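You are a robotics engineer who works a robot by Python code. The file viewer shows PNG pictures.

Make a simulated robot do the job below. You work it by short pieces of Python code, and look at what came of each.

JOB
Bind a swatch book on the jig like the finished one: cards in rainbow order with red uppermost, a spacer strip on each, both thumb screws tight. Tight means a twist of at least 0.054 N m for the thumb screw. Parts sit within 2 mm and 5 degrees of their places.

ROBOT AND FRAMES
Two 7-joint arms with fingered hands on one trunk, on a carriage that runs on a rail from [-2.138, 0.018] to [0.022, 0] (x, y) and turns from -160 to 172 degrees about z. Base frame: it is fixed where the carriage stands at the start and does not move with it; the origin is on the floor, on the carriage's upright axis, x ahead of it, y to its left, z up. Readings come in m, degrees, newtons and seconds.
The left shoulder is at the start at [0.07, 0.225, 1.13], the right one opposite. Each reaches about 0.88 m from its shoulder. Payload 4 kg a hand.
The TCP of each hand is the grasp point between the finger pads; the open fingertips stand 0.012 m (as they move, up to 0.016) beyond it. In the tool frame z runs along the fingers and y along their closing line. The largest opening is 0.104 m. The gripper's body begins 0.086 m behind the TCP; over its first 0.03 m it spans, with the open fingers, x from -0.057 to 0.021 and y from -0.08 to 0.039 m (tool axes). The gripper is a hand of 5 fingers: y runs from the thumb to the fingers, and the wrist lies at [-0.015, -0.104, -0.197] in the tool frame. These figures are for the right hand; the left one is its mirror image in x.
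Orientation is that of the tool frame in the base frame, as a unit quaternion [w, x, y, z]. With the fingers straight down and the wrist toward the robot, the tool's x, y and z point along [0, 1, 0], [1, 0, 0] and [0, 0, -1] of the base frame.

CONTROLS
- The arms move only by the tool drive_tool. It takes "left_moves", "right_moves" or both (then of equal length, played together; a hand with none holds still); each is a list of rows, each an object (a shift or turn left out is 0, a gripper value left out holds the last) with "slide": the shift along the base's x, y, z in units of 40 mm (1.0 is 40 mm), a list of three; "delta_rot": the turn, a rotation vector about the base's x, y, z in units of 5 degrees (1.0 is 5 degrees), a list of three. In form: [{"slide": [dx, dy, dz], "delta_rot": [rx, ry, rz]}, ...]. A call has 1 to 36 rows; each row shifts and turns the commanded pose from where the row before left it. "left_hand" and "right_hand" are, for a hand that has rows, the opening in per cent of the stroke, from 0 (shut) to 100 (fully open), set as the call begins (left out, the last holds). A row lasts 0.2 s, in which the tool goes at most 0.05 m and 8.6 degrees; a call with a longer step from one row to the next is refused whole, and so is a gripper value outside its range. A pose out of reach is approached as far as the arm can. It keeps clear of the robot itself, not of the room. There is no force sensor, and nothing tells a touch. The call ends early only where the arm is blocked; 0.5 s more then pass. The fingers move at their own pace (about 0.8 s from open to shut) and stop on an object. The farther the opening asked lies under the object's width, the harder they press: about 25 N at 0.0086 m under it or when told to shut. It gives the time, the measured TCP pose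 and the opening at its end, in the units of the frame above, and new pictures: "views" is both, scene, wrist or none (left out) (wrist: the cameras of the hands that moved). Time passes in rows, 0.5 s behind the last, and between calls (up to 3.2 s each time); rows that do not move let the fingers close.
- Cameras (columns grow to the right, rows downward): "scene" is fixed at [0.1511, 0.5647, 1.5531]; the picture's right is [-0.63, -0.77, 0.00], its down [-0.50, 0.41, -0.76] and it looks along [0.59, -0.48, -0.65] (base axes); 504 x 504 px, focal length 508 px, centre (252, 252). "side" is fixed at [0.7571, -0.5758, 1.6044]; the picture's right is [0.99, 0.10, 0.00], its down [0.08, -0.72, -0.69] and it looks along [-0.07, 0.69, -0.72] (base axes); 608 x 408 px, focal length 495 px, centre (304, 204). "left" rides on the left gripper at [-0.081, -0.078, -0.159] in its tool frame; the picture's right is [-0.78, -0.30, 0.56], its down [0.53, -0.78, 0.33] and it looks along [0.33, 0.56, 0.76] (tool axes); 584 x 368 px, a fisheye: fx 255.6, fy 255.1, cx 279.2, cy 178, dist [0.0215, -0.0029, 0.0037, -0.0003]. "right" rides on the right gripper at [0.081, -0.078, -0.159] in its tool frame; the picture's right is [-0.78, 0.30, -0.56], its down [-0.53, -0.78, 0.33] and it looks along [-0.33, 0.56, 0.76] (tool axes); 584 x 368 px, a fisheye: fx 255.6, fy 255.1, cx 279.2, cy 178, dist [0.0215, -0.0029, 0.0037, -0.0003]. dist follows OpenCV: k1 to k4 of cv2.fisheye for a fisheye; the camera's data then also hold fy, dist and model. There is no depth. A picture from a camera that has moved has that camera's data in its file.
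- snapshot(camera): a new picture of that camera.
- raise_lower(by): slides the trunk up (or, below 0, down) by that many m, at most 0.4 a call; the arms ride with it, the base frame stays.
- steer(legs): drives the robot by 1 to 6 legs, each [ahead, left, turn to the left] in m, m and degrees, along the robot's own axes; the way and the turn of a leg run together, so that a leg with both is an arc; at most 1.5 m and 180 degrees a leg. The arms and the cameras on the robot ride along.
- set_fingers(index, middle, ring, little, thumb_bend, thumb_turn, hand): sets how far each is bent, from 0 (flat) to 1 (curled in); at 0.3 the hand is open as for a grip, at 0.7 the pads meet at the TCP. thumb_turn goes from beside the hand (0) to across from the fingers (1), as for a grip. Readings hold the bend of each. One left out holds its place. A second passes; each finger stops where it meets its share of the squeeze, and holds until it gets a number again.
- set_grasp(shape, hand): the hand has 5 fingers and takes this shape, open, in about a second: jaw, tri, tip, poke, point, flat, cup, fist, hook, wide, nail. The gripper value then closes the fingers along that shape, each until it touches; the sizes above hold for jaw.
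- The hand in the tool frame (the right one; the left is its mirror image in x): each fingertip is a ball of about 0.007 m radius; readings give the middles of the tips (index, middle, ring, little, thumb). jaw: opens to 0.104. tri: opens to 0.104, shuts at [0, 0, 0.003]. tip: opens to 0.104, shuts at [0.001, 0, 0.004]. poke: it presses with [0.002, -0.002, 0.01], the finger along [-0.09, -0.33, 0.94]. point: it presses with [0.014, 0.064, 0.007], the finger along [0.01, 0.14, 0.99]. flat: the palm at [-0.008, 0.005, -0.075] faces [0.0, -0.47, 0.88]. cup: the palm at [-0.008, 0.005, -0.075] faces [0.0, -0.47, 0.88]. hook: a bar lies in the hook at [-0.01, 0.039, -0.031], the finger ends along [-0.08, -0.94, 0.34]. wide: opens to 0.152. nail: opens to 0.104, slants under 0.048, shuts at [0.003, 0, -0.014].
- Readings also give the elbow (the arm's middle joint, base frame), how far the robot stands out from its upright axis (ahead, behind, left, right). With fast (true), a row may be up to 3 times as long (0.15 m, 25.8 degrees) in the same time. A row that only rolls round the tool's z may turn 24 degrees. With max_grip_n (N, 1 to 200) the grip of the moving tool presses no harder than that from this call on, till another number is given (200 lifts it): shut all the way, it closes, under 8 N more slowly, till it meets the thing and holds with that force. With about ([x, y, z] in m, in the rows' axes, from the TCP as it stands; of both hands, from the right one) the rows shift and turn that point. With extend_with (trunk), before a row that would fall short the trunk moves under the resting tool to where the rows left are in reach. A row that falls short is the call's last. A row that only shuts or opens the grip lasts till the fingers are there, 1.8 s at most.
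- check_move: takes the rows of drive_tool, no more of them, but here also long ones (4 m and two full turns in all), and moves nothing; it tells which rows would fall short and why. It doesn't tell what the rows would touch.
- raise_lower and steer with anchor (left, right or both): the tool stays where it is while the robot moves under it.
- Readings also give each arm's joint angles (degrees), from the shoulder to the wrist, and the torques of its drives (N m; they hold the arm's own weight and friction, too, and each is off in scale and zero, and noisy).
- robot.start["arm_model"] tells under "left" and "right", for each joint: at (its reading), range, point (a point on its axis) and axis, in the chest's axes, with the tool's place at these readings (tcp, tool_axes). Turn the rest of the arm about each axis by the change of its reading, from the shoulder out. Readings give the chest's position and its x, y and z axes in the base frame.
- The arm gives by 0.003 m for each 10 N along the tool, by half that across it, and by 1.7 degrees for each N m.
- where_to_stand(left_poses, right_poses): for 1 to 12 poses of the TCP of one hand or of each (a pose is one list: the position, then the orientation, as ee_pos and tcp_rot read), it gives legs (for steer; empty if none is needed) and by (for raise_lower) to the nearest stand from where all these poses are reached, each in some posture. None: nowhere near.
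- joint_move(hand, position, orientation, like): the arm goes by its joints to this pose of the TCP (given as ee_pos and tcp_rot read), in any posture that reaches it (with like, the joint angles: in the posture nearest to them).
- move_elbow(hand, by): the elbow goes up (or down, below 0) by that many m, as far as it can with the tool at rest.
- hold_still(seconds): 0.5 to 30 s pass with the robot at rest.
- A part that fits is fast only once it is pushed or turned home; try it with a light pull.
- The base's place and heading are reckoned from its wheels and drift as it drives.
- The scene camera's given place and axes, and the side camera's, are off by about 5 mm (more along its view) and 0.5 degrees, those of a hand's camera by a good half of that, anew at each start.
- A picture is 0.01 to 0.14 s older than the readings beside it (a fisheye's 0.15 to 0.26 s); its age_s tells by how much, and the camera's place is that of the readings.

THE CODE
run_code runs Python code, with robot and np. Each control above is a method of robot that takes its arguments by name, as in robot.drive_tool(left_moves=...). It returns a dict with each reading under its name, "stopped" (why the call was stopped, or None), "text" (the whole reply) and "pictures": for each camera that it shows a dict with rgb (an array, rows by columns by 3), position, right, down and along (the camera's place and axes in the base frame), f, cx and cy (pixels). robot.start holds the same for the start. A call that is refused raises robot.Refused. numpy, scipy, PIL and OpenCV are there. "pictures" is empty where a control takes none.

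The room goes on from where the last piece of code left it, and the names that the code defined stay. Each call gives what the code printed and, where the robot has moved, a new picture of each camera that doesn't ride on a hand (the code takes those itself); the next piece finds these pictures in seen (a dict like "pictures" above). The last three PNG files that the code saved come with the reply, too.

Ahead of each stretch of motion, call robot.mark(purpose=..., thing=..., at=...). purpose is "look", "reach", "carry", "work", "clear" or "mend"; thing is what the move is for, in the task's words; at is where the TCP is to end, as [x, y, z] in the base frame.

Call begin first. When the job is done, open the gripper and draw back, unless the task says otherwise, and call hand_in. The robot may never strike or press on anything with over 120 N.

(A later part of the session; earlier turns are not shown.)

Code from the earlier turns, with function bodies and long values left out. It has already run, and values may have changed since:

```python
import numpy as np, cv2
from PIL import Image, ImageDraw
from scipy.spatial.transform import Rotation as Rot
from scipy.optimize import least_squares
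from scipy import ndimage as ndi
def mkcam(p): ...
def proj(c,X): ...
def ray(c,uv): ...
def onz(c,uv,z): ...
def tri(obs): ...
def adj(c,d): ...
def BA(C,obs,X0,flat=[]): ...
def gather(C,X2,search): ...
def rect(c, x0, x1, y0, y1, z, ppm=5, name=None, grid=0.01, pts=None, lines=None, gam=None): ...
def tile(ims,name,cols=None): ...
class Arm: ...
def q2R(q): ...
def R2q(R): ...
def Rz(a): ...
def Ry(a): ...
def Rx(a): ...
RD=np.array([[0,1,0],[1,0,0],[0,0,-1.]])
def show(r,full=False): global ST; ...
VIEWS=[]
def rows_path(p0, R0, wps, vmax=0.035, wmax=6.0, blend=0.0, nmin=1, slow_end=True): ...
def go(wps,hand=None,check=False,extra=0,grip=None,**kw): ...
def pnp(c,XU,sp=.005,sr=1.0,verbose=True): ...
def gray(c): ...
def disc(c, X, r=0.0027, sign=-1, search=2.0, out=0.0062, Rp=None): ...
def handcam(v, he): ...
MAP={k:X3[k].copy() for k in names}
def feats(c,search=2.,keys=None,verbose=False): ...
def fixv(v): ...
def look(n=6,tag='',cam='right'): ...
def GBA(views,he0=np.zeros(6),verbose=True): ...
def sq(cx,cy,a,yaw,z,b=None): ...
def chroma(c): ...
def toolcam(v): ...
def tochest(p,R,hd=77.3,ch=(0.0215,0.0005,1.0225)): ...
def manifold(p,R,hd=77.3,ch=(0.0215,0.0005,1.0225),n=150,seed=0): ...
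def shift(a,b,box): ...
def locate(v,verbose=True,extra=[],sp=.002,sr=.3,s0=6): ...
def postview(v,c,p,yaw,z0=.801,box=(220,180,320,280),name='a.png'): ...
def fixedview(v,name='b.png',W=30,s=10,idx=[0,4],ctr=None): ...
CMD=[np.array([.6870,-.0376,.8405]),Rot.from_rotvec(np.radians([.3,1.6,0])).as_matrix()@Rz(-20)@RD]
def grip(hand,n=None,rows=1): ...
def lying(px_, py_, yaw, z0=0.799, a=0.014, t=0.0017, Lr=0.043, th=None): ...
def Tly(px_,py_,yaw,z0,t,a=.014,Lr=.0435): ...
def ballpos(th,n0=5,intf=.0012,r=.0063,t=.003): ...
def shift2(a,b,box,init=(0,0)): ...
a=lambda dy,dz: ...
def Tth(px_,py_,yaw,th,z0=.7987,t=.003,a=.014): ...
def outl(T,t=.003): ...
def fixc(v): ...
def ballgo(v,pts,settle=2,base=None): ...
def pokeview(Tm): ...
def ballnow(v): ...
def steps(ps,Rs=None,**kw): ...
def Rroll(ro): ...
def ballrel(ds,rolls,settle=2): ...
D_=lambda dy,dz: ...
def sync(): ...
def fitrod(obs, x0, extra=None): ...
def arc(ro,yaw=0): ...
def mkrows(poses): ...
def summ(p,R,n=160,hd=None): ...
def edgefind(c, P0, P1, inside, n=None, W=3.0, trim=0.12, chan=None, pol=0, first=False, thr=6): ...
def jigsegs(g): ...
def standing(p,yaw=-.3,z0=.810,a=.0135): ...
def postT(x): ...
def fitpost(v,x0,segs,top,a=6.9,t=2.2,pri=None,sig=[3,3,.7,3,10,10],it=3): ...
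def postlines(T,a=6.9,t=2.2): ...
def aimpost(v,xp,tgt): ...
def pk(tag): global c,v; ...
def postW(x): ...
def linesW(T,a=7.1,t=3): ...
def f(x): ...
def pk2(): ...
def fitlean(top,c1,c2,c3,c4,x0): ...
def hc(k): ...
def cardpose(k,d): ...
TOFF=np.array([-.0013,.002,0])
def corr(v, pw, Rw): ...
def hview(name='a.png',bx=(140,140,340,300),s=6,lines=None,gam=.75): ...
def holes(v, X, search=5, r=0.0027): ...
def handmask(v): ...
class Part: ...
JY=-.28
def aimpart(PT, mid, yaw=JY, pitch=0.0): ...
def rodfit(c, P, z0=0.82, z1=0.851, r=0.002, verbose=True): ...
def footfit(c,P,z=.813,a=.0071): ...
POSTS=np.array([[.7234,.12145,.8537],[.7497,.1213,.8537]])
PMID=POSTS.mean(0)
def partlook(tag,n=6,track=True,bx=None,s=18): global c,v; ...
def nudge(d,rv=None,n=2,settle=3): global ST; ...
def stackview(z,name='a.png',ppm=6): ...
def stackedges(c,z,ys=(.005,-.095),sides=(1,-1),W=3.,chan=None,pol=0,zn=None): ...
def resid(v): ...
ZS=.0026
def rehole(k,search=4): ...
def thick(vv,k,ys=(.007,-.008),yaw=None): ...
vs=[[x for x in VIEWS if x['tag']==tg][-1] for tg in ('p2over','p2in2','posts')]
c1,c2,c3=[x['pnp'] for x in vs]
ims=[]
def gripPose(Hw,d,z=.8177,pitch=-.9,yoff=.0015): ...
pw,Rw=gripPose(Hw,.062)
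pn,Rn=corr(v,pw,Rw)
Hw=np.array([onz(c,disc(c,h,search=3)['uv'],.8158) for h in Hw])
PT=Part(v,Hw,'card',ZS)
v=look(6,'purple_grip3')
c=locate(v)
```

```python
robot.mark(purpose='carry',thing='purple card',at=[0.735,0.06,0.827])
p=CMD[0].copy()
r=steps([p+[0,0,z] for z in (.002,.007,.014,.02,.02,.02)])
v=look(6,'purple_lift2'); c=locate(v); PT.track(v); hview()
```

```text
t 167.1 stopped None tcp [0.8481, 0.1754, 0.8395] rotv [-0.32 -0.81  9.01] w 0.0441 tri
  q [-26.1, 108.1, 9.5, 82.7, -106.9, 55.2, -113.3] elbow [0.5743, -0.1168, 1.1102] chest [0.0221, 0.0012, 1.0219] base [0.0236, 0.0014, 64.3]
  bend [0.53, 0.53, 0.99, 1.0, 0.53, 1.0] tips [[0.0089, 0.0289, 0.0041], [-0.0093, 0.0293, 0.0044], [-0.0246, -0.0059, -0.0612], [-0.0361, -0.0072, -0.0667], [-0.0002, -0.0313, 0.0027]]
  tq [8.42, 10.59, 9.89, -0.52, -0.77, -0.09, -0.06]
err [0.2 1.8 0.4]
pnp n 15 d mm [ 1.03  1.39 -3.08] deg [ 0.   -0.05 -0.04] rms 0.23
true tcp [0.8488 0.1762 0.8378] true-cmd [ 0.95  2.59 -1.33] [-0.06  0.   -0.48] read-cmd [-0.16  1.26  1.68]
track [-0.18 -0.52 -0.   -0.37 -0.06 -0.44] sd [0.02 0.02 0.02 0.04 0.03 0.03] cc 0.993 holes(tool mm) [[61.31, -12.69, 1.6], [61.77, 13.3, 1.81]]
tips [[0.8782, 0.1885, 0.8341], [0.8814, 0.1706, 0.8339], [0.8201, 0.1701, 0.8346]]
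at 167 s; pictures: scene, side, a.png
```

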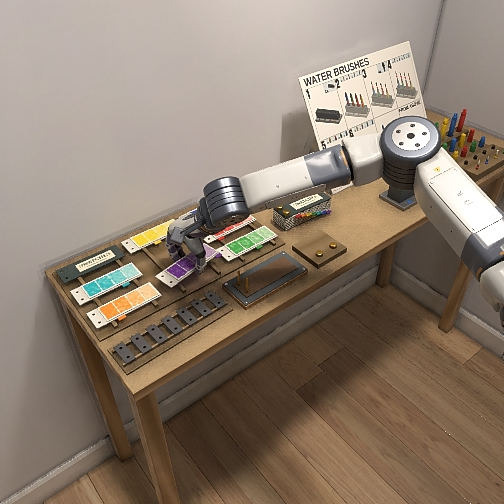

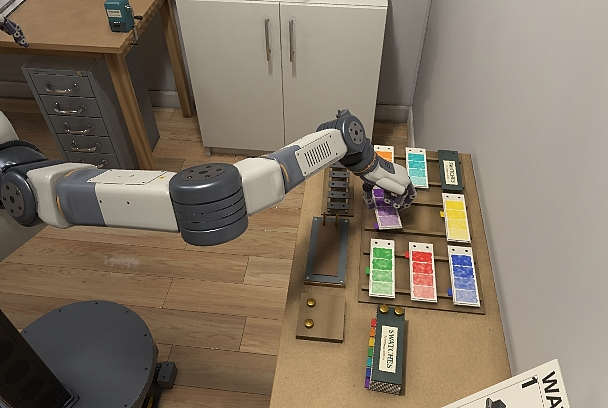

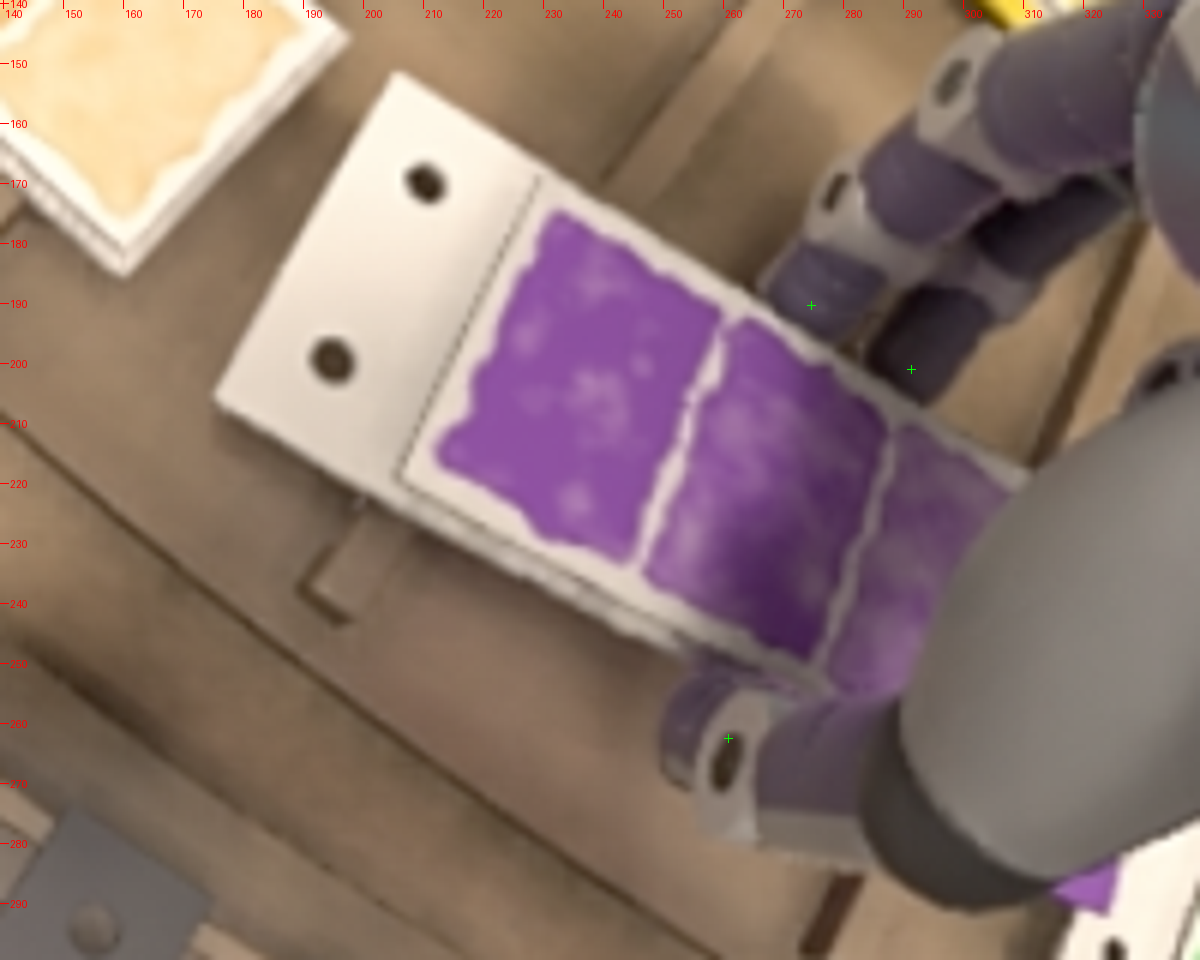

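```python
EJ=np.array([.00105,.0015,-.00065]); RJ=np.array([.15,.38,-.16])
def tojig(PT,h=.005,lift=(0,0,.03),top=.02,vmax=.028,E=None,Re=None,blend=(.02,.014)):
    pw,Rw=aimpart(PT,PMID+[0,0,h]); pn=pw-(EJ if E is None else E); Rn=Rot.from_rotvec(np.radians(RJ if Re is None else Re)).as_matrix().T@Rw
    wps=[(CMD[0]+np.array(lift),None),(pn+[0,0,top],Rn),(pn,Rn)]
    rows,_,_=rows_path(CMD[0],CMD[1],wps,vmax=vmax,blend=blend); ck=robot.check_move(right_moves=rows)
    assert 'every row is in reach' in ck['text'],ck['text']
    return go(wps,vmax=vmax,blend=blend,extra=2)
r=tojig(PT,lift=(-.01,-.01,.035))
Hn=partlook('purple_al1')
```

```text
t 169.6 stopped None tcp [0.7344, 0.06, 0.8628] rotv [-0.49 -0.81 -1.3 ] w 0.0432 tri
  q [28.2, 120.6, -44.5, 116.1, -111.4, 60.6, -92.6] elbow [0.4983, -0.222, 1.1726] chest [0.0208, 0.0001, 1.0233] base [0.0236, 0.0014, 64.3]
  bend [0.53, 0.53, 1.0, 1.0, 0.54, 1.0] tips [[0.0089, 0.0289, 0.0041], [-0.0093, 0.0293, 0.0044], [-0.0257, -0.0039, -0.0619], [-0.0359, -0.0068, -0.068], [0.0016, -0.031, 0.0027]]
  tq [1.63, 9.01, 9.35, -0.94, -0.8, 0.19, -0.13]
  rows 12 err mm [0.6 1.6 1.5] deg [-0.11  0.04 -0.17]
pnp n 20 d mm [ 0.82 -0.06 -1.7 ] deg [ 0.04 -0.   -0.08] rms 0.18
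true tcp [0.7345 0.0599 0.8617] true-cmd [0.66 1.5  0.36] [-0.01  0.27 -0.04] read-cmd [-0.05  1.57  2.11]
track [ 0.17 -0.64  0.06 -0.8  -0.1   0.05] sd [0.02 0.02 0.03 0.04 0.03 0.02] cc 0.985 holes(tool mm) [[61.77, -12.31, 1.79], [62.0, 13.69, 1.81]]
holes-posts mm [[0.03, 0.4, 5.62], [-0.27, 0.26, 5.87]] mean [-0.12  0.33  5.75] rot [-0.2  -0.55 -0.64]
at 170 s; pictures: scene, side, a.png
```

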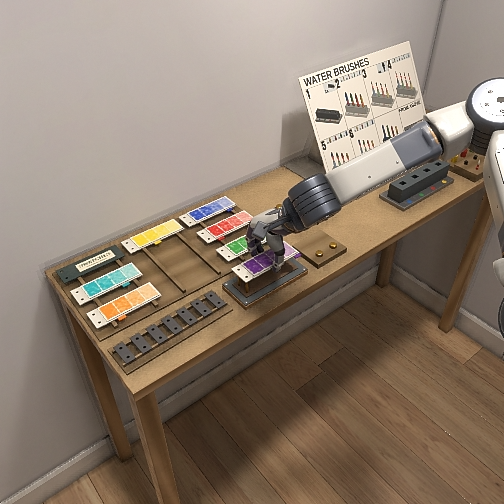

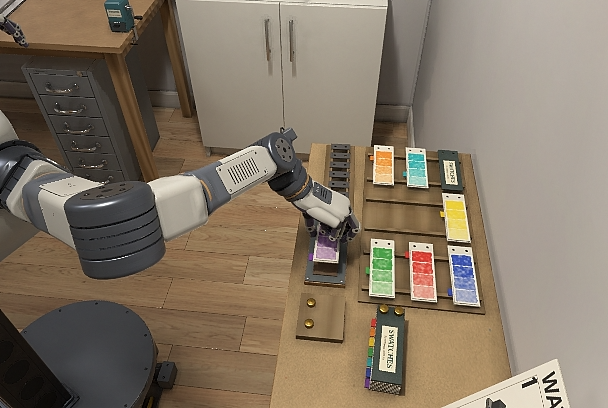

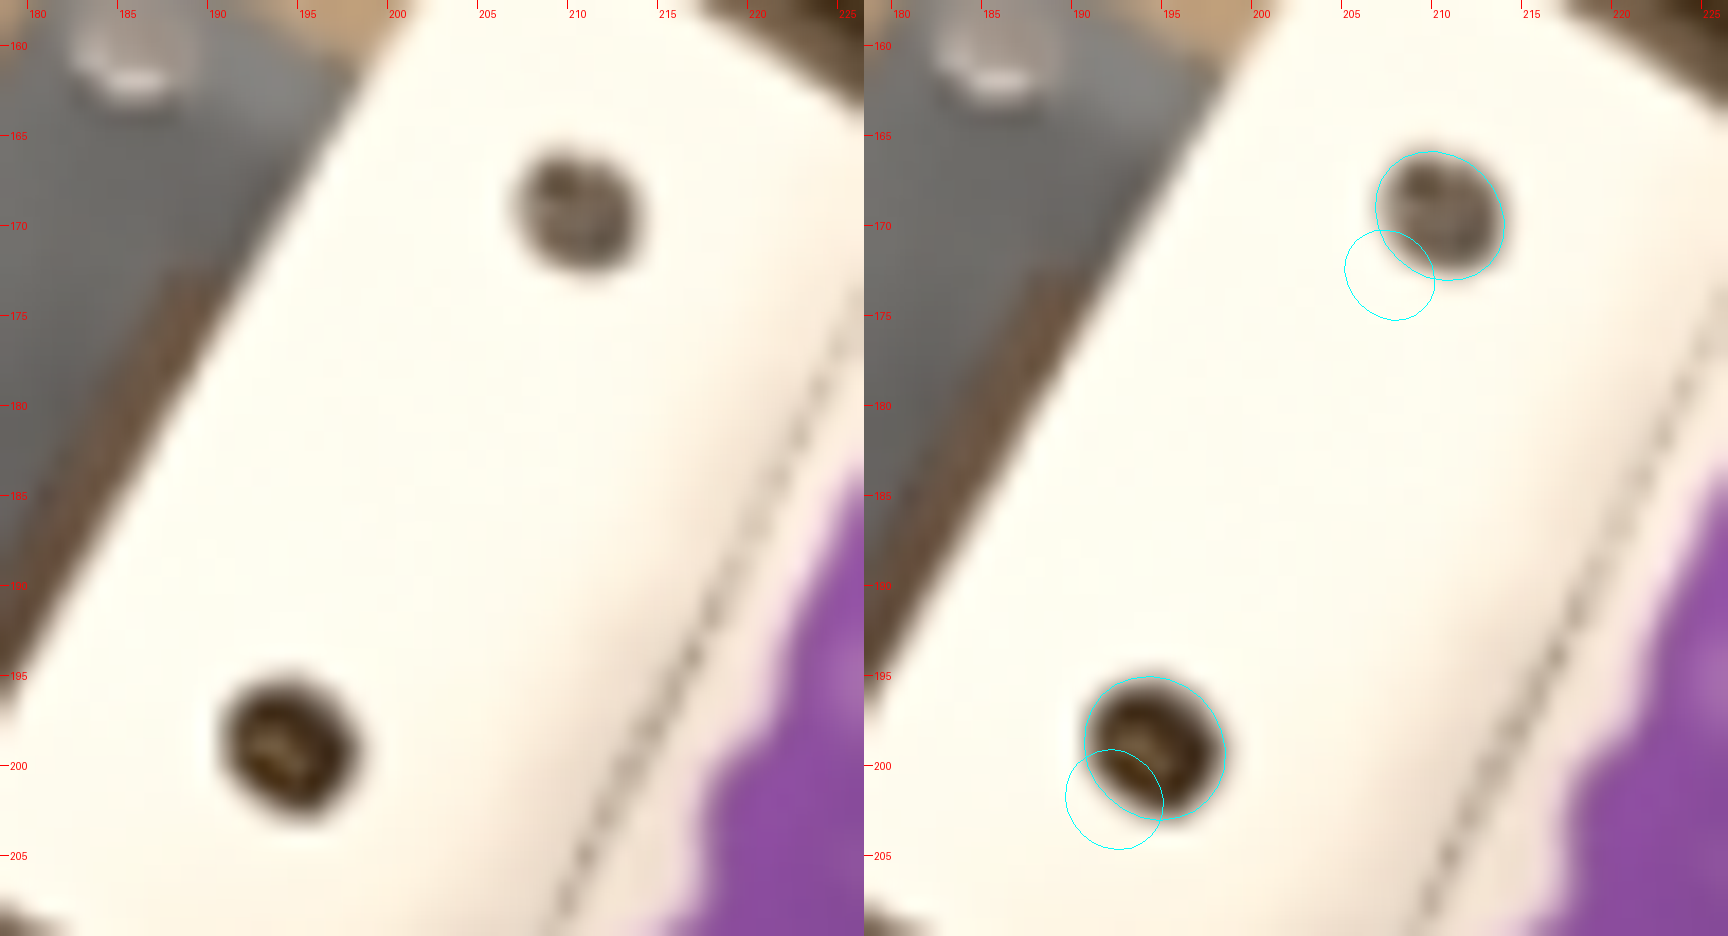

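```python
def enter(Hn,depth=-.0025,gain=1.):
    e=(Hn-POSTS).mean(0); R,t=PT.pose(); rv=np.degrees(Rot.from_matrix(v['Rtrue']@R@Rz(JY).T).as_rotvec())
    dR=Rot.from_rotvec(-np.radians(rv)).as_matrix(); arm=Hn.mean(0)-v['ptrue']
    d=-np.r_[e[:2]*gain,0]-(dR@arm-arm); dz=e[2]-depth; p=CMD[0]+d; Rn=dR@CMD[1]
    return steps([p+[0,0,-dz*s] for s in (.15,.4,.68,1,1,1)],Rs=[Rn]*6)
r=enter(Hn)
Hn=partlook('purple_in1')
```

```text
t 170.9 stopped None tcp [0.735, 0.0591, 0.8533] rotv [-0.24 -0.41 -1.3 ] w 0.043 tri
  q [28.1, 119.9, -45.6, 115.9, -112.0, 59.6, -92.0] elbow [0.498, -0.2233, 1.1675] chest [0.0209, 0.0001, 1.0233] base [0.0236, 0.0014, 64.3]
  bend [0.53, 0.53, 1.0, 1.0, 0.54, 1.0] tips [[0.0083, 0.0287, 0.0047], [-0.0092, 0.0302, 0.0044], [-0.0257, -0.0039, -0.0619], [-0.0359, -0.0068, -0.068], [0.0, -0.0311, 0.0031]]
  tq [1.23, 8.72, 9.41, -0.87, -0.95, 0.21, 0.05]
err [0.7 1.1 0.5]
pnp n 18 d mm [-1.45  0.39 -0.35] deg [ 0.06  0.07 -0.02] rms 0.09
true tcp [0.7348 0.06   0.8522] true-cmd [ 0.43  1.98 -0.6 ] [ 0.11  0.15 -0.36] read-cmd [ 2.1   1.43 -0.06]
track [-0.05 -0.37 -0.01 -0.04  0.06 -0.15] sd [0.02 0.02 0.02 0.03 0.03 0.02] cc 0.987 holes(tool mm) [[61.49, -12.22, 1.4], [61.82, 13.77, 1.76]]
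holes-posts mm [[0.35, 0.26, -2.96], [0.05, 0.23, -3.25]] mean [ 0.2   0.25 -3.11] rot [ 0.29  0.65 -0.4 ]
at 171 s; pictures: scene, side, a.png
```

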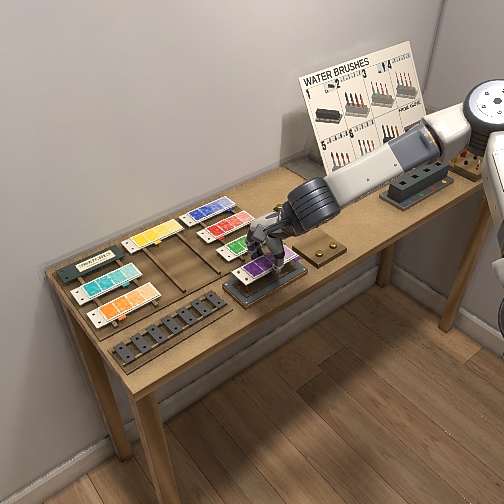

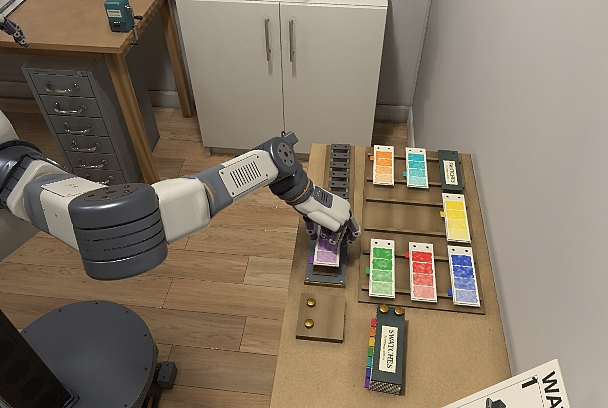

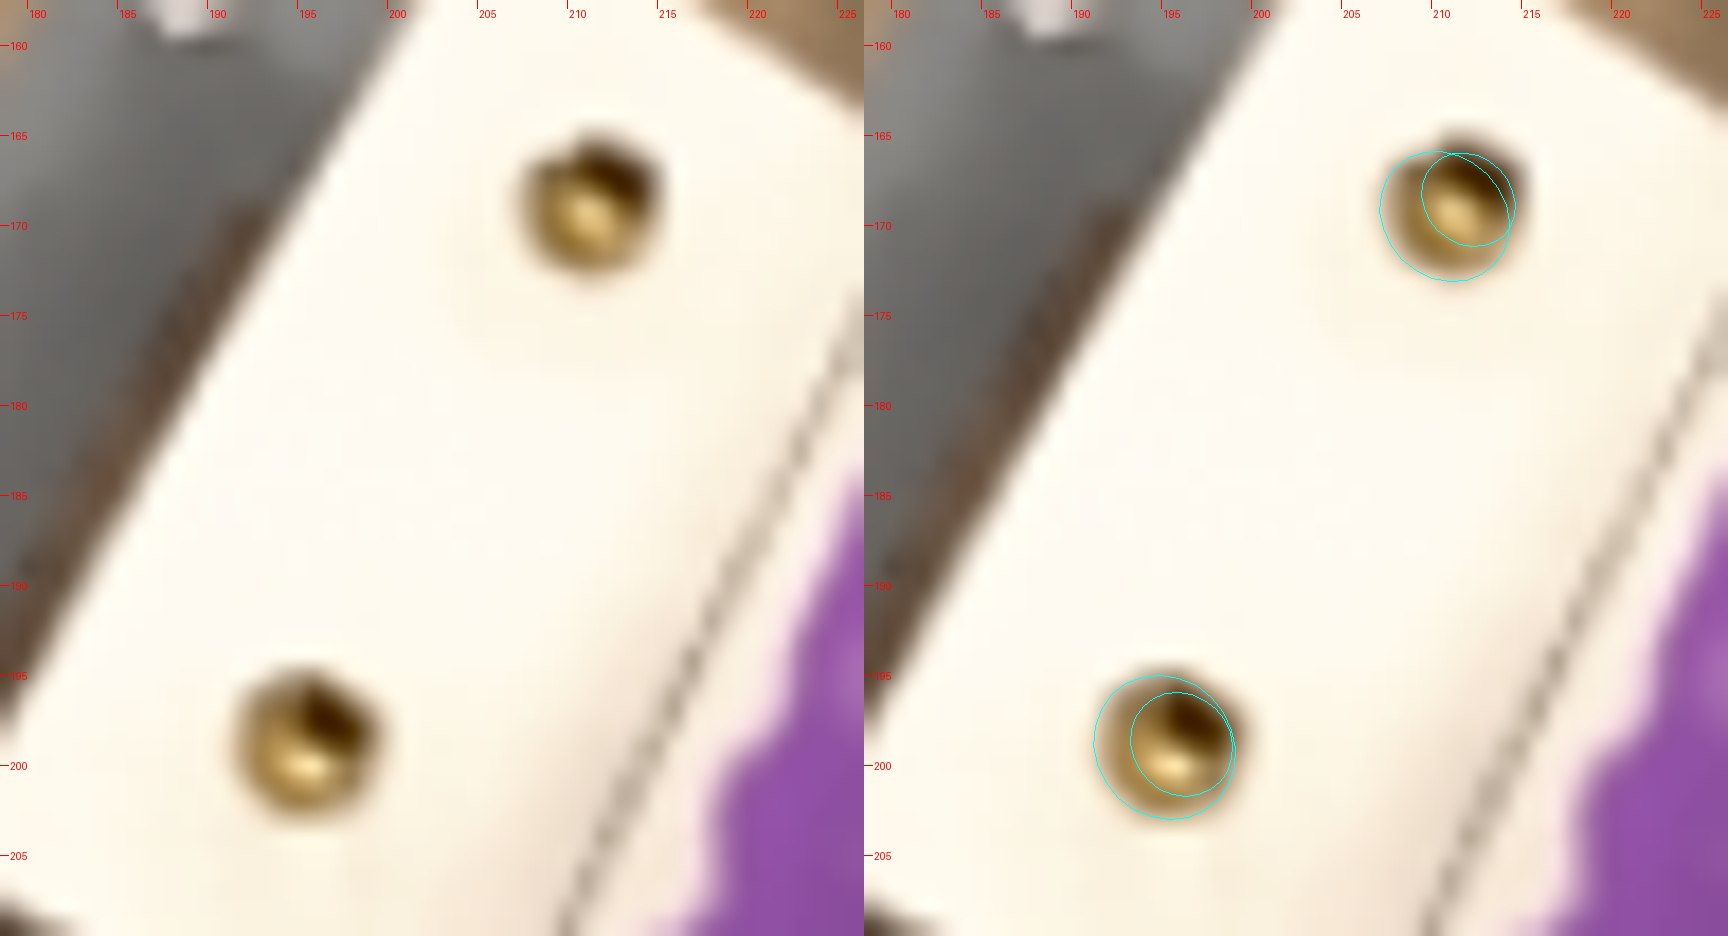

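```python
def slide(ztcp,dxy=(0,0)):
    dz=v['ptrue'][2]-ztcp; n=max(2,int(np.ceil(dz/.007))+1); w=np.ones(n); w[0]=.6; w[-1]=.4; s=np.cumsum(w)/w.sum()
    p=CMD[0].copy(); d=np.array([dxy[0]/1e3,dxy[1]/1e3,-dz])
    return steps([p+d*x for x in s]+[p+d]*2)
r=slide(.825,(-.1,-.2))
Hn=partlook('purple_in2',bx=(176,130,246,210),s=12)
```

```text
t 172.4 stopped None tcp [0.7342, 0.0602, 0.8263] rotv [-0.24 -0.41 -1.3 ] w 0.0439 tri
  q [27.0, 117.8, -48.1, 116.2, -116.3, 58.1, -88.4] elbow [0.508, -0.2169, 1.1595] chest [0.0207, 0.0001, 1.0233] base [0.0236, 0.0014, 64.3]
  bend [0.53, 0.53, 1.0, 1.0, 0.52, 1.0] tips [[0.0093, 0.0293, 0.0045], [-0.0092, 0.0289, 0.0037], [-0.0257, -0.0039, -0.0619], [-0.0359, -0.0068, -0.068], [0.0, -0.0311, 0.0031]]
  tq [1.66, 9.27, 8.82, -0.6, -0.7, 0.21, -0.03]
err [-0.   2.4  0.7]
pnp n 18 d mm [ 1.19  1.28 -1.  ] deg [0.01 0.11 0.07] rms 0.22
true tcp [0.7345 0.0603 0.8258] true-cmd [0.24 2.47 0.24] [ 0.09  0.14 -0.39] read-cmd [-0.74  1.05  1.41]
track [-0.11 -0.42  0.03  0.13  0.71 -0.24] sd [0.01 0.01 0.02 0.04 0.03 0.02] cc 0.986 holes(tool mm) [[61.38, -12.36, 0.7], [61.76, 13.63, 1.14]]
holes-posts mm [[-0.05, 0.45, -28.69], [-0.35, 0.45, -29.06]] mean [ -0.2    0.45 -28.88] rot [ 0.92  0.8  -0.34]
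at 172 s; pictures: scene, side, a.png
```

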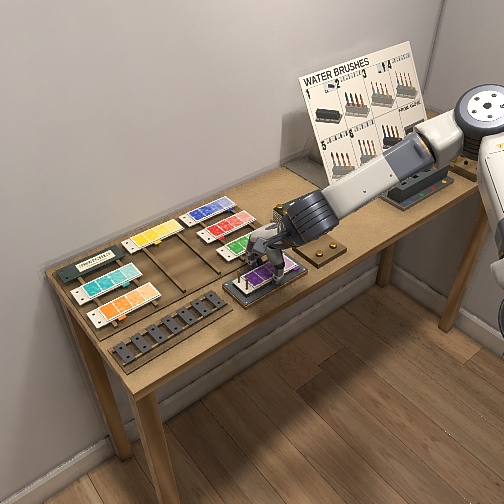

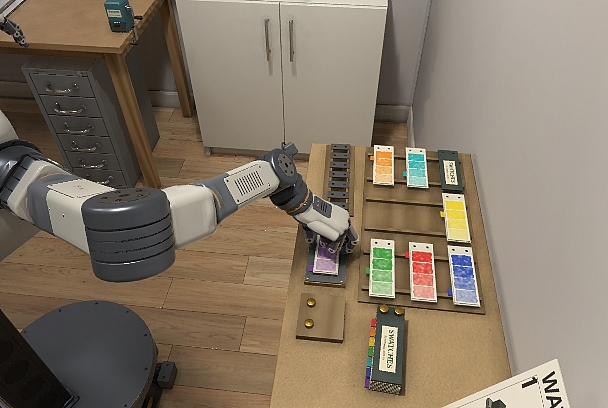

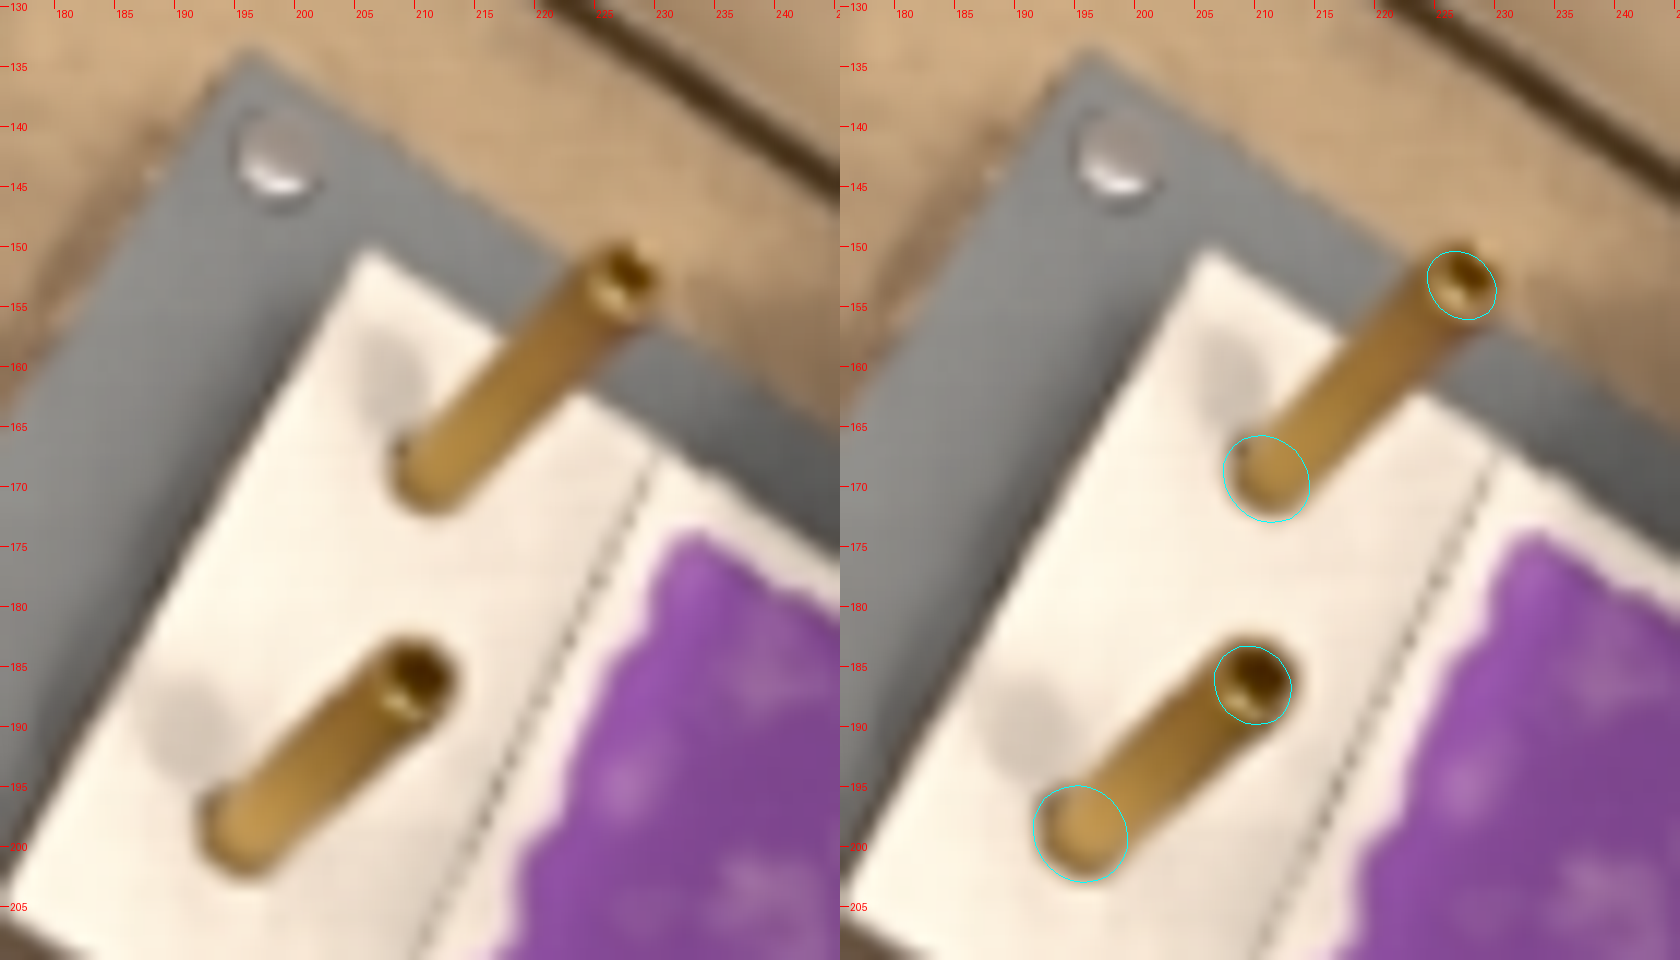

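```python
def release(tag,drop,op=56.,up=.0008):
    global v,c
    p=CMD[0].copy(); r=steps([p+[0,0,up]]*3,right_hand=op)
    v=look(6,tag); c=locate(v)
    if PT.kind!='sp':
        best=None
        for dz in (drop-1.5,drop,drop+1.5):
            x=PT.track(v,x0=np.r_[PT.x[:2] if best is None else x0[:2],(PT.x[2] if best is None else x0[2])+dz,0,0,PT.x[5] if best is None else x0[5]],sig=(5,5,20,5,5,5),verbose=False) if best is not None or (x0:=PT.x.copy()) is not None else None
            if best is None or PT.cc>best[0]: best=(PT.cc,x)
            if PT.cc>.9: break
        PT.x=best[1]; R,t=PT.pose(); Rw=v['Rtrue']@R; o=v['ptrue']+v['Rtrue']@t; mid=o+Rw@[0,-.06,0]; ref=np.r_[PMID[:2],0]+Rz(JY)@[0,-.06,0]
        print('cc %.2f origin-posts'%best[0],((o-np.r_[PMID[:2],0])*1000).round(2),'mid-ref',((mid-ref)*1000).round(2),'rot',np.degrees(Rot.from_matrix(Rw@Rz(JY).T).as_rotvec()).round(2))
robot.mark(purpose='clear',thing='purple card',at=[0.735,0.06,0.868])
release('purple_rel',6.5); stackview(.8192)
```

```text
t 174.1 stopped None tcp [0.7341, 0.0602, 0.8264] rotv [-0.24 -0.41 -1.13] w 0.0578 tri
  q [27.0, 117.8, -48.0, 116.2, -116.3, 58.2, -88.4] elbow [0.508, -0.2169, 1.1595] chest [0.0209, 0.0001, 1.0233] base [0.0236, 0.0014, 64.3]
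  bend [0.48, 0.47, 0.95, 0.96, 0.48, 1.0] tips [[0.0098, 0.0364, 0.004], [-0.0094, 0.0354, 0.0036], [-0.0242, -0.0067, -0.0558], [-0.0363, -0.0088, -0.0625], [-0.0003, -0.0373, 0.0031]]
  tq [2.42, 9.33, 9.48, -0.93, -0.8, 0.16, -0.15]
err [-0.1  2.4  0. ]
pnp n 18 d mm [ 1.    1.25 -1.03] deg [0.04 0.08 0.08] rms 0.2
true tcp [0.7344 0.0603 0.8258] true-cmd [ 0.15  2.46 -0.56] [ 0.09  0.11 -0.38] read-cmd [-0.72  1.    0.65]
cc 0.99 origin-posts [ -0.72   0.59 819.31] mid-ref [ -0.55   0.59 819.29] rot [0.02 0.29 0.16]
at 174 s; pictures: scene, side, a.png
```

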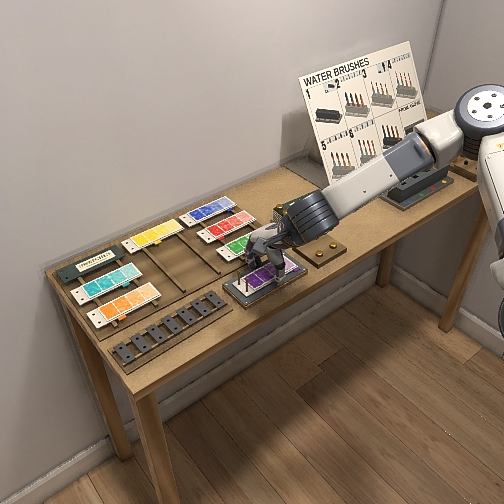

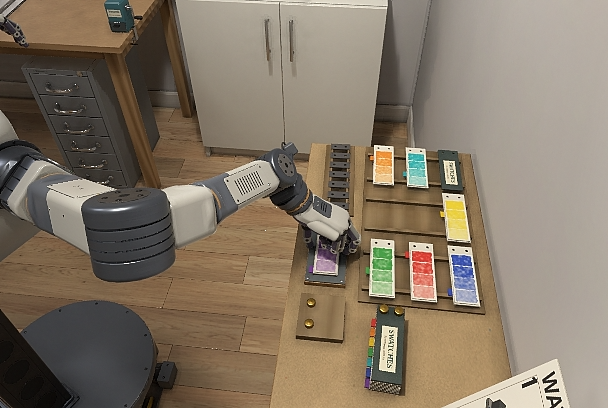

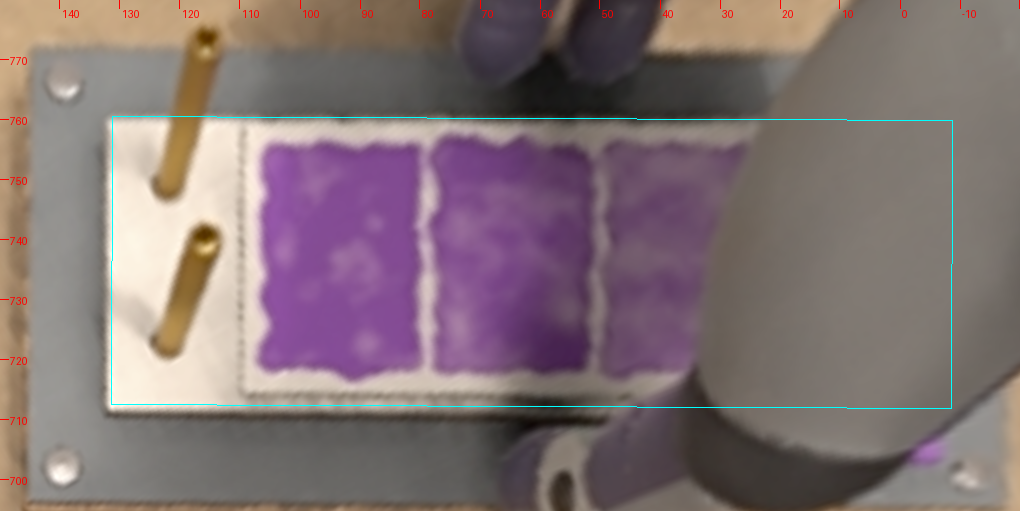

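```python
def spPose(k,z=.8173):
    m=hc(k); Rg=Rz(1.4)@Ry(-.9)@RD
    return np.r_[(m+Rz(1.4)@[-.0012,.0015,0])[:2],z],Rg
def reach(pw,Rw,E,Re,lift=(0,0,.045),top=.045,blend=(.02,.025),hand=None,vmax=.03,check=True):
    pn=pw-np.array(E)/1000; Rn=Rot.from_rotvec(np.radians(Re)).as_matrix().T@Rw
    wps=[(CMD[0]+np.array(lift),None),(pn+[0,0,top],Rn),(pn,Rn)]
    rows,_,_=rows_path(CMD[0],CMD[1],wps,vmax=vmax,blend=blend); ck=robot.check_move(right_moves=rows)
    assert 'every row is in reach' in ck['text'],ck['text']
    return go(wps,vmax=vmax,blend=blend,extra=2,hand=hand)
def poseerr(pw,Rw):
    e=(v['ptrue']-pw)*1000; rv=np.degrees(Rot.from_matrix(v['Rtrue']@Rw.T).as_rotvec()); print('pose err mm',e.round(2),'deg',rv.round(2)); return e,rv
pw,Rw=spPose('sp0')
robot.mark(purpose='reach',thing='spacer strip',at=[float(x) for x in pw])
r=reach(pw,Rw,(1,2,-1.2),(.1,.1,-.2),lift=(0,.005,.042),top=.05)
v=look(6,'sp0_down'); c=locate(v); e,rv=poseerr(pw,Rw); hview(bx=(200,150,340,290),s=7); resid(v)
```

```text
t 176.6 stopped None tcp [0.7489, 0.1836, 0.8184] rotv [-0.41 -1.05  1.3 ] w 0.0578 tri
  q [-21.5, 103.4, 9.1, 104.5, -120.5, 72.0, -88.5] elbow [0.5705, -0.1359, 1.0969] chest [0.02, -0.0001, 1.0273] base [0.0236, 0.0014, 64.3]
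  bend [0.48, 0.47, 0.95, 0.96, 0.48, 1.0] tips [[0.0098, 0.0364, 0.004], [-0.0096, 0.0365, 0.0039], [-0.0242, -0.0067, -0.0558], [-0.0363, -0.0088, -0.0625], [-0.0003, -0.0373, 0.0031]]
  tq [8.38, 9.34, 9.91, 0.48, -0.88, 0.22, -0.08]
  rows 11 err mm [ 1.9  0.9 -0.1] deg [-0.31 -0.06 -0.31]
pnp n 21 d mm [ 0.55  1.1  -1.72] deg [-0.05  0.    0.01] rms 0.14
true tcp [0.7476 0.1856 0.8167] true-cmd [ 0.62  2.86 -1.8 ] [-0.14  0.14 -0.32] read-cmd [ 0.06  1.87 -0.15]
pose err mm [-0.38  0.86 -0.6 ] deg [-0.24  0.04 -0.12]
tips [[0.7859, 0.1949, 0.8132], [0.7864, 0.1755, 0.8134], [0.7124, 0.1832, 0.8131]]
{'orange_a': [-0.09, 0.0], 'orange_b': [-0.18, 0.04], 'yellow_a': [-0.09, -0.07], 'yellow_b': [0.02, -0.03], 'blue_a': [0.13, 0.18], 'blue_b': [-0.06, -0.16], 'sp6_a': [-0.02, -0.01], 'sp6_b': [0.1, 0.16], 'sp5_a': [-0.03, -0.13], 'sp5_b': [0.05, 0.04], 'sp4_a': [-0.04, -0.14], 'sp4_b': [0.09, -0.07], 'sp3_a': [0.04, -0.08], 'sp3_b': [0.08, -0.17], 'sp2_a': [0.08, 0.15], 'sp2_b': [0.06, 0.1], 'sp1_a': [-0.04, 0.04], 'sp1_b': [-0.03, 0.11], 'sp0_a': [-0.03, 0.23], 'sp0_b': [-0.07, -0.1], 'j2': [-0.55, -0.29]}
at 177 s; pictures: scene, side, a.png
```

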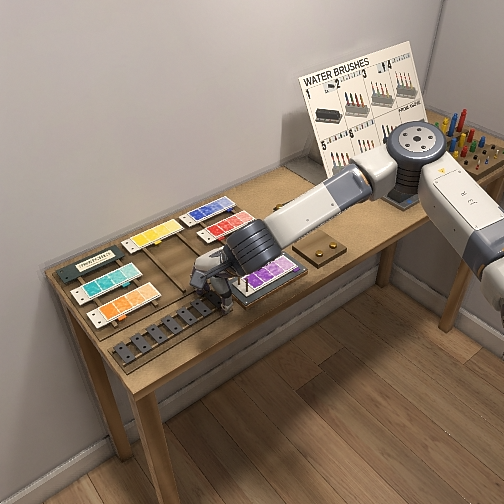

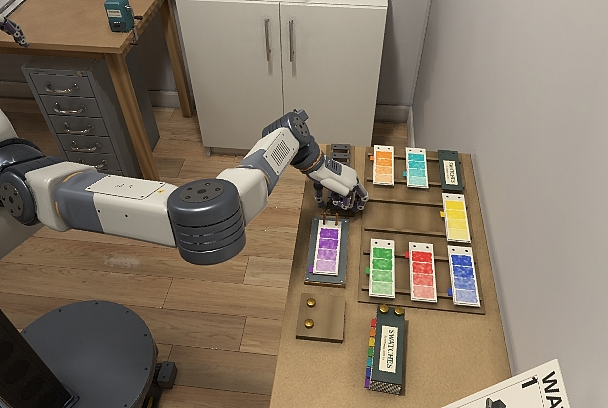

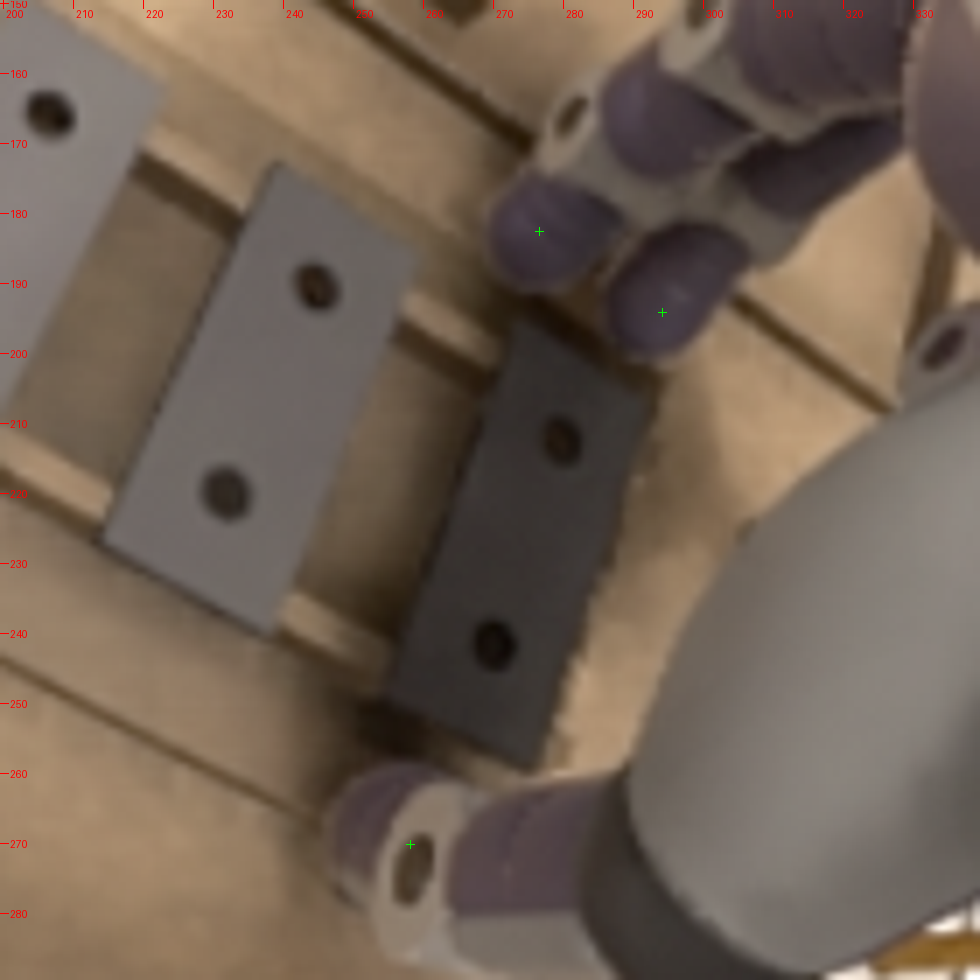

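```python
def ballfit(vv,i,angs,z=.004,r0=.007):
    ct=toolcam(vv); X=vv['tips'][i]+TOFF; X[2]=z; im=vv['f32']
    for it in range(3):
        u=proj(ct,X); rp=255.4*r0/np.linalg.norm(X-ct['t']); pts=[]
        for a in np.radians(angs):
            d=np.array([np.cos(a),np.sin(a)]); s=np.arange(rp-3,rp+3,.2); Q=(u+s[:,None]*d).astype(np.float32)
            pr=cv2.remap(im,Q[:,:1],Q[:,1:],cv2.INTER_CUBIC)[:,0]; ch=(pr[:,2]-pr[:,1])/(pr.sum(1)+30)   # blue over green marks the pad
            g=-ndi.gaussian_filter1d(ch,2.5,order=1); k=np.argmax(g[3:-3])+3; pts.append(u+s[k]*d)
        D=ray(ct,np.array(pts))
        o=least_squares(lambda x:np.r_[np.linalg.norm(np.cross(D,np.r_[x[:2],z*1e3]-ct['t']*1e3),axis=1)-x[2],(x[2]-7)*.5],[X[0]*1e3,X[1]*1e3,7],loss='soft_l1',f_scale=.2); X=np.r_[o.x[:2]/1e3,z]
    return o.x.round(2),np.std(o.fun).round(2)
for tg in ('back_down','back_hover','back_rel','purple_down','purple_lift','purple_down2','purple_down3','purple_down4','sp0_down','back_sq','back_lift'):
    vv=[x for x in VIEWS if x['tag']==tg][-1]
    a1=ballfit(vv,0,np.arange(45,215,10)); a2=ballfit(vv,1,np.arange(35,200,10))
    print(tg,a1,a2,'mid x %.2f'%((a1[0][0]+a2[0][0])/2),'read',(vv['tips'][:2,:2]*1e3).round(1).tolist())
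print('spacer holes in tool',((np.array([MAP['sp0_a'],MAP['sp0_b']])-v['ptrue'])@v['Rtrue']*1e3).round(2))
```

```text
back_down (array([ 7.38, 37.85,  6.97]), 0.33) (array([-9.81, 39.12,  8.19]), 0.3) mid x -1.22 read [[9.0, 34.7], [-9.6, 34.7]]
back_hover (array([ 8.41, 37.28,  5.74]), 0.77) (array([-9.44, 37.94,  5.26]), 0.98) mid x -0.51 read [[8.8, 38.5], [-9.0, 37.0]]
back_rel (array([ 7.63, 39.08,  6.37]), 0.42) (array([-8.81, 37.8 ,  6.12]), 0.48) mid x -0.59 read [[7.5, 36.0], [-9.5, 36.5]]
purple_down (array([ 7.42, 36.99,  6.48]), 0.23) (array([-9.32, 37.69,  7.14]), 0.41) mid x -0.95 read [[9.0, 35.6], [-8.9, 35.9]]
purple_lift (array([ 7.21, 27.26,  6.44]), 0.19) (array([-9.58, 28.64,  6.15]), 0.18) mid x -1.19 read [[7.2, 25.4], [-8.6, 26.8]]
purple_down2 (array([ 6.72, 36.58,  6.94]), 0.25) (array([-9.83, 37.79,  7.58]), 0.18) mid x -1.56 read [[9.0, 35.3], [-8.8, 34.8]]
purple_down3 (array([ 6.89, 39.45,  6.91]), 0.16) (array([-9.81, 39.65,  7.1 ]), 0.4) mid x -1.46 read [[8.1, 38.0], [-8.5, 38.6]]
purple_down4 (array([ 7.  , 36.32,  6.87]), 0.2) (array([-9.99, 37.5 ,  7.49]), 0.47) mid x -1.50 read [[7.5, 35.3], [-8.8, 34.7]]
sp0_down (array([ 7.67, 36.69,  6.18]), 0.3) (array([-8.47, 37.11,  5.82]), 0.42) mid x -0.40 read [[9.8, 36.4], [-9.6, 36.5]]
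back_sq (array([ 7.16, 30.79,  6.76]), 0.52) (array([-9.84, 28.01,  5.39]), 0.43) mid x -1.34 read [[8.8, 27.1], [-9.5, 27.7]]
back_lift (array([ 7.48, 34.36,  8.02]), 0.57) (array([-10.47,  31.49,   5.63]), 0.28) mid x -1.50 read [[8.3, 28.3], [-7.9, 29.7]]
spacer holes in tool [[ -2.37 -11.5    1.64]
 [ -2.34  14.57   1.99]]
at 177 s; pictures: none, as the robot has not moved
```

```python
def spPose(k,z=.8173):
    m=hc(k); Rg=Rz(1.4)@Ry(-.9)@RD
    return np.r_[(m+Rz(1.4)@[-.0012,.0013,0])[:2],z],Rg
pw,Rw=spPose('sp0'); e,rv=poseerr(pw,Rw)
r=nudge(-e*[0,1,1],n=1,settle=2)
v=look(6,'sp0_down2'); c=locate(v); e,rv=poseerr(pw,Rw)
print('spacer holes in tool',((np.array([MAP['sp0_a'],MAP['sp0_b']])-v['ptrue'])@v['Rtrue']*1e3).round(2))
```

```text
pose err mm [-0.38  1.06 -0.6 ] deg [-0.24  0.04 -0.12]
t 177.3 None q [-20.8, 103.1, 8.8, 104.7, -120.6, 72.4, -88.7] tq [7.05, 9.98, 9.93, 0.21, -0.92, 0.1, 0.0] w 0.0578 err [-1.   1.6  1. ]
pnp n 20 d mm [ 0.42  0.94 -2.68] deg [-0.06  0.13 -0.1 ] rms 0.13
true tcp [0.7469 0.1845 0.8179] true-cmd [-0.06  2.89 -1.21] [-0.11  0.15 -0.34] read-cmd [0.01 2.26 1.57]
pose err mm [-1.06  0.04  0.59] deg [-0.21  0.05 -0.14]
spacer holes in tool [[ -1.36 -10.81   2.84]
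 [ -1.33  15.26   3.19]]
at 177 s; pictures: scene, side
```

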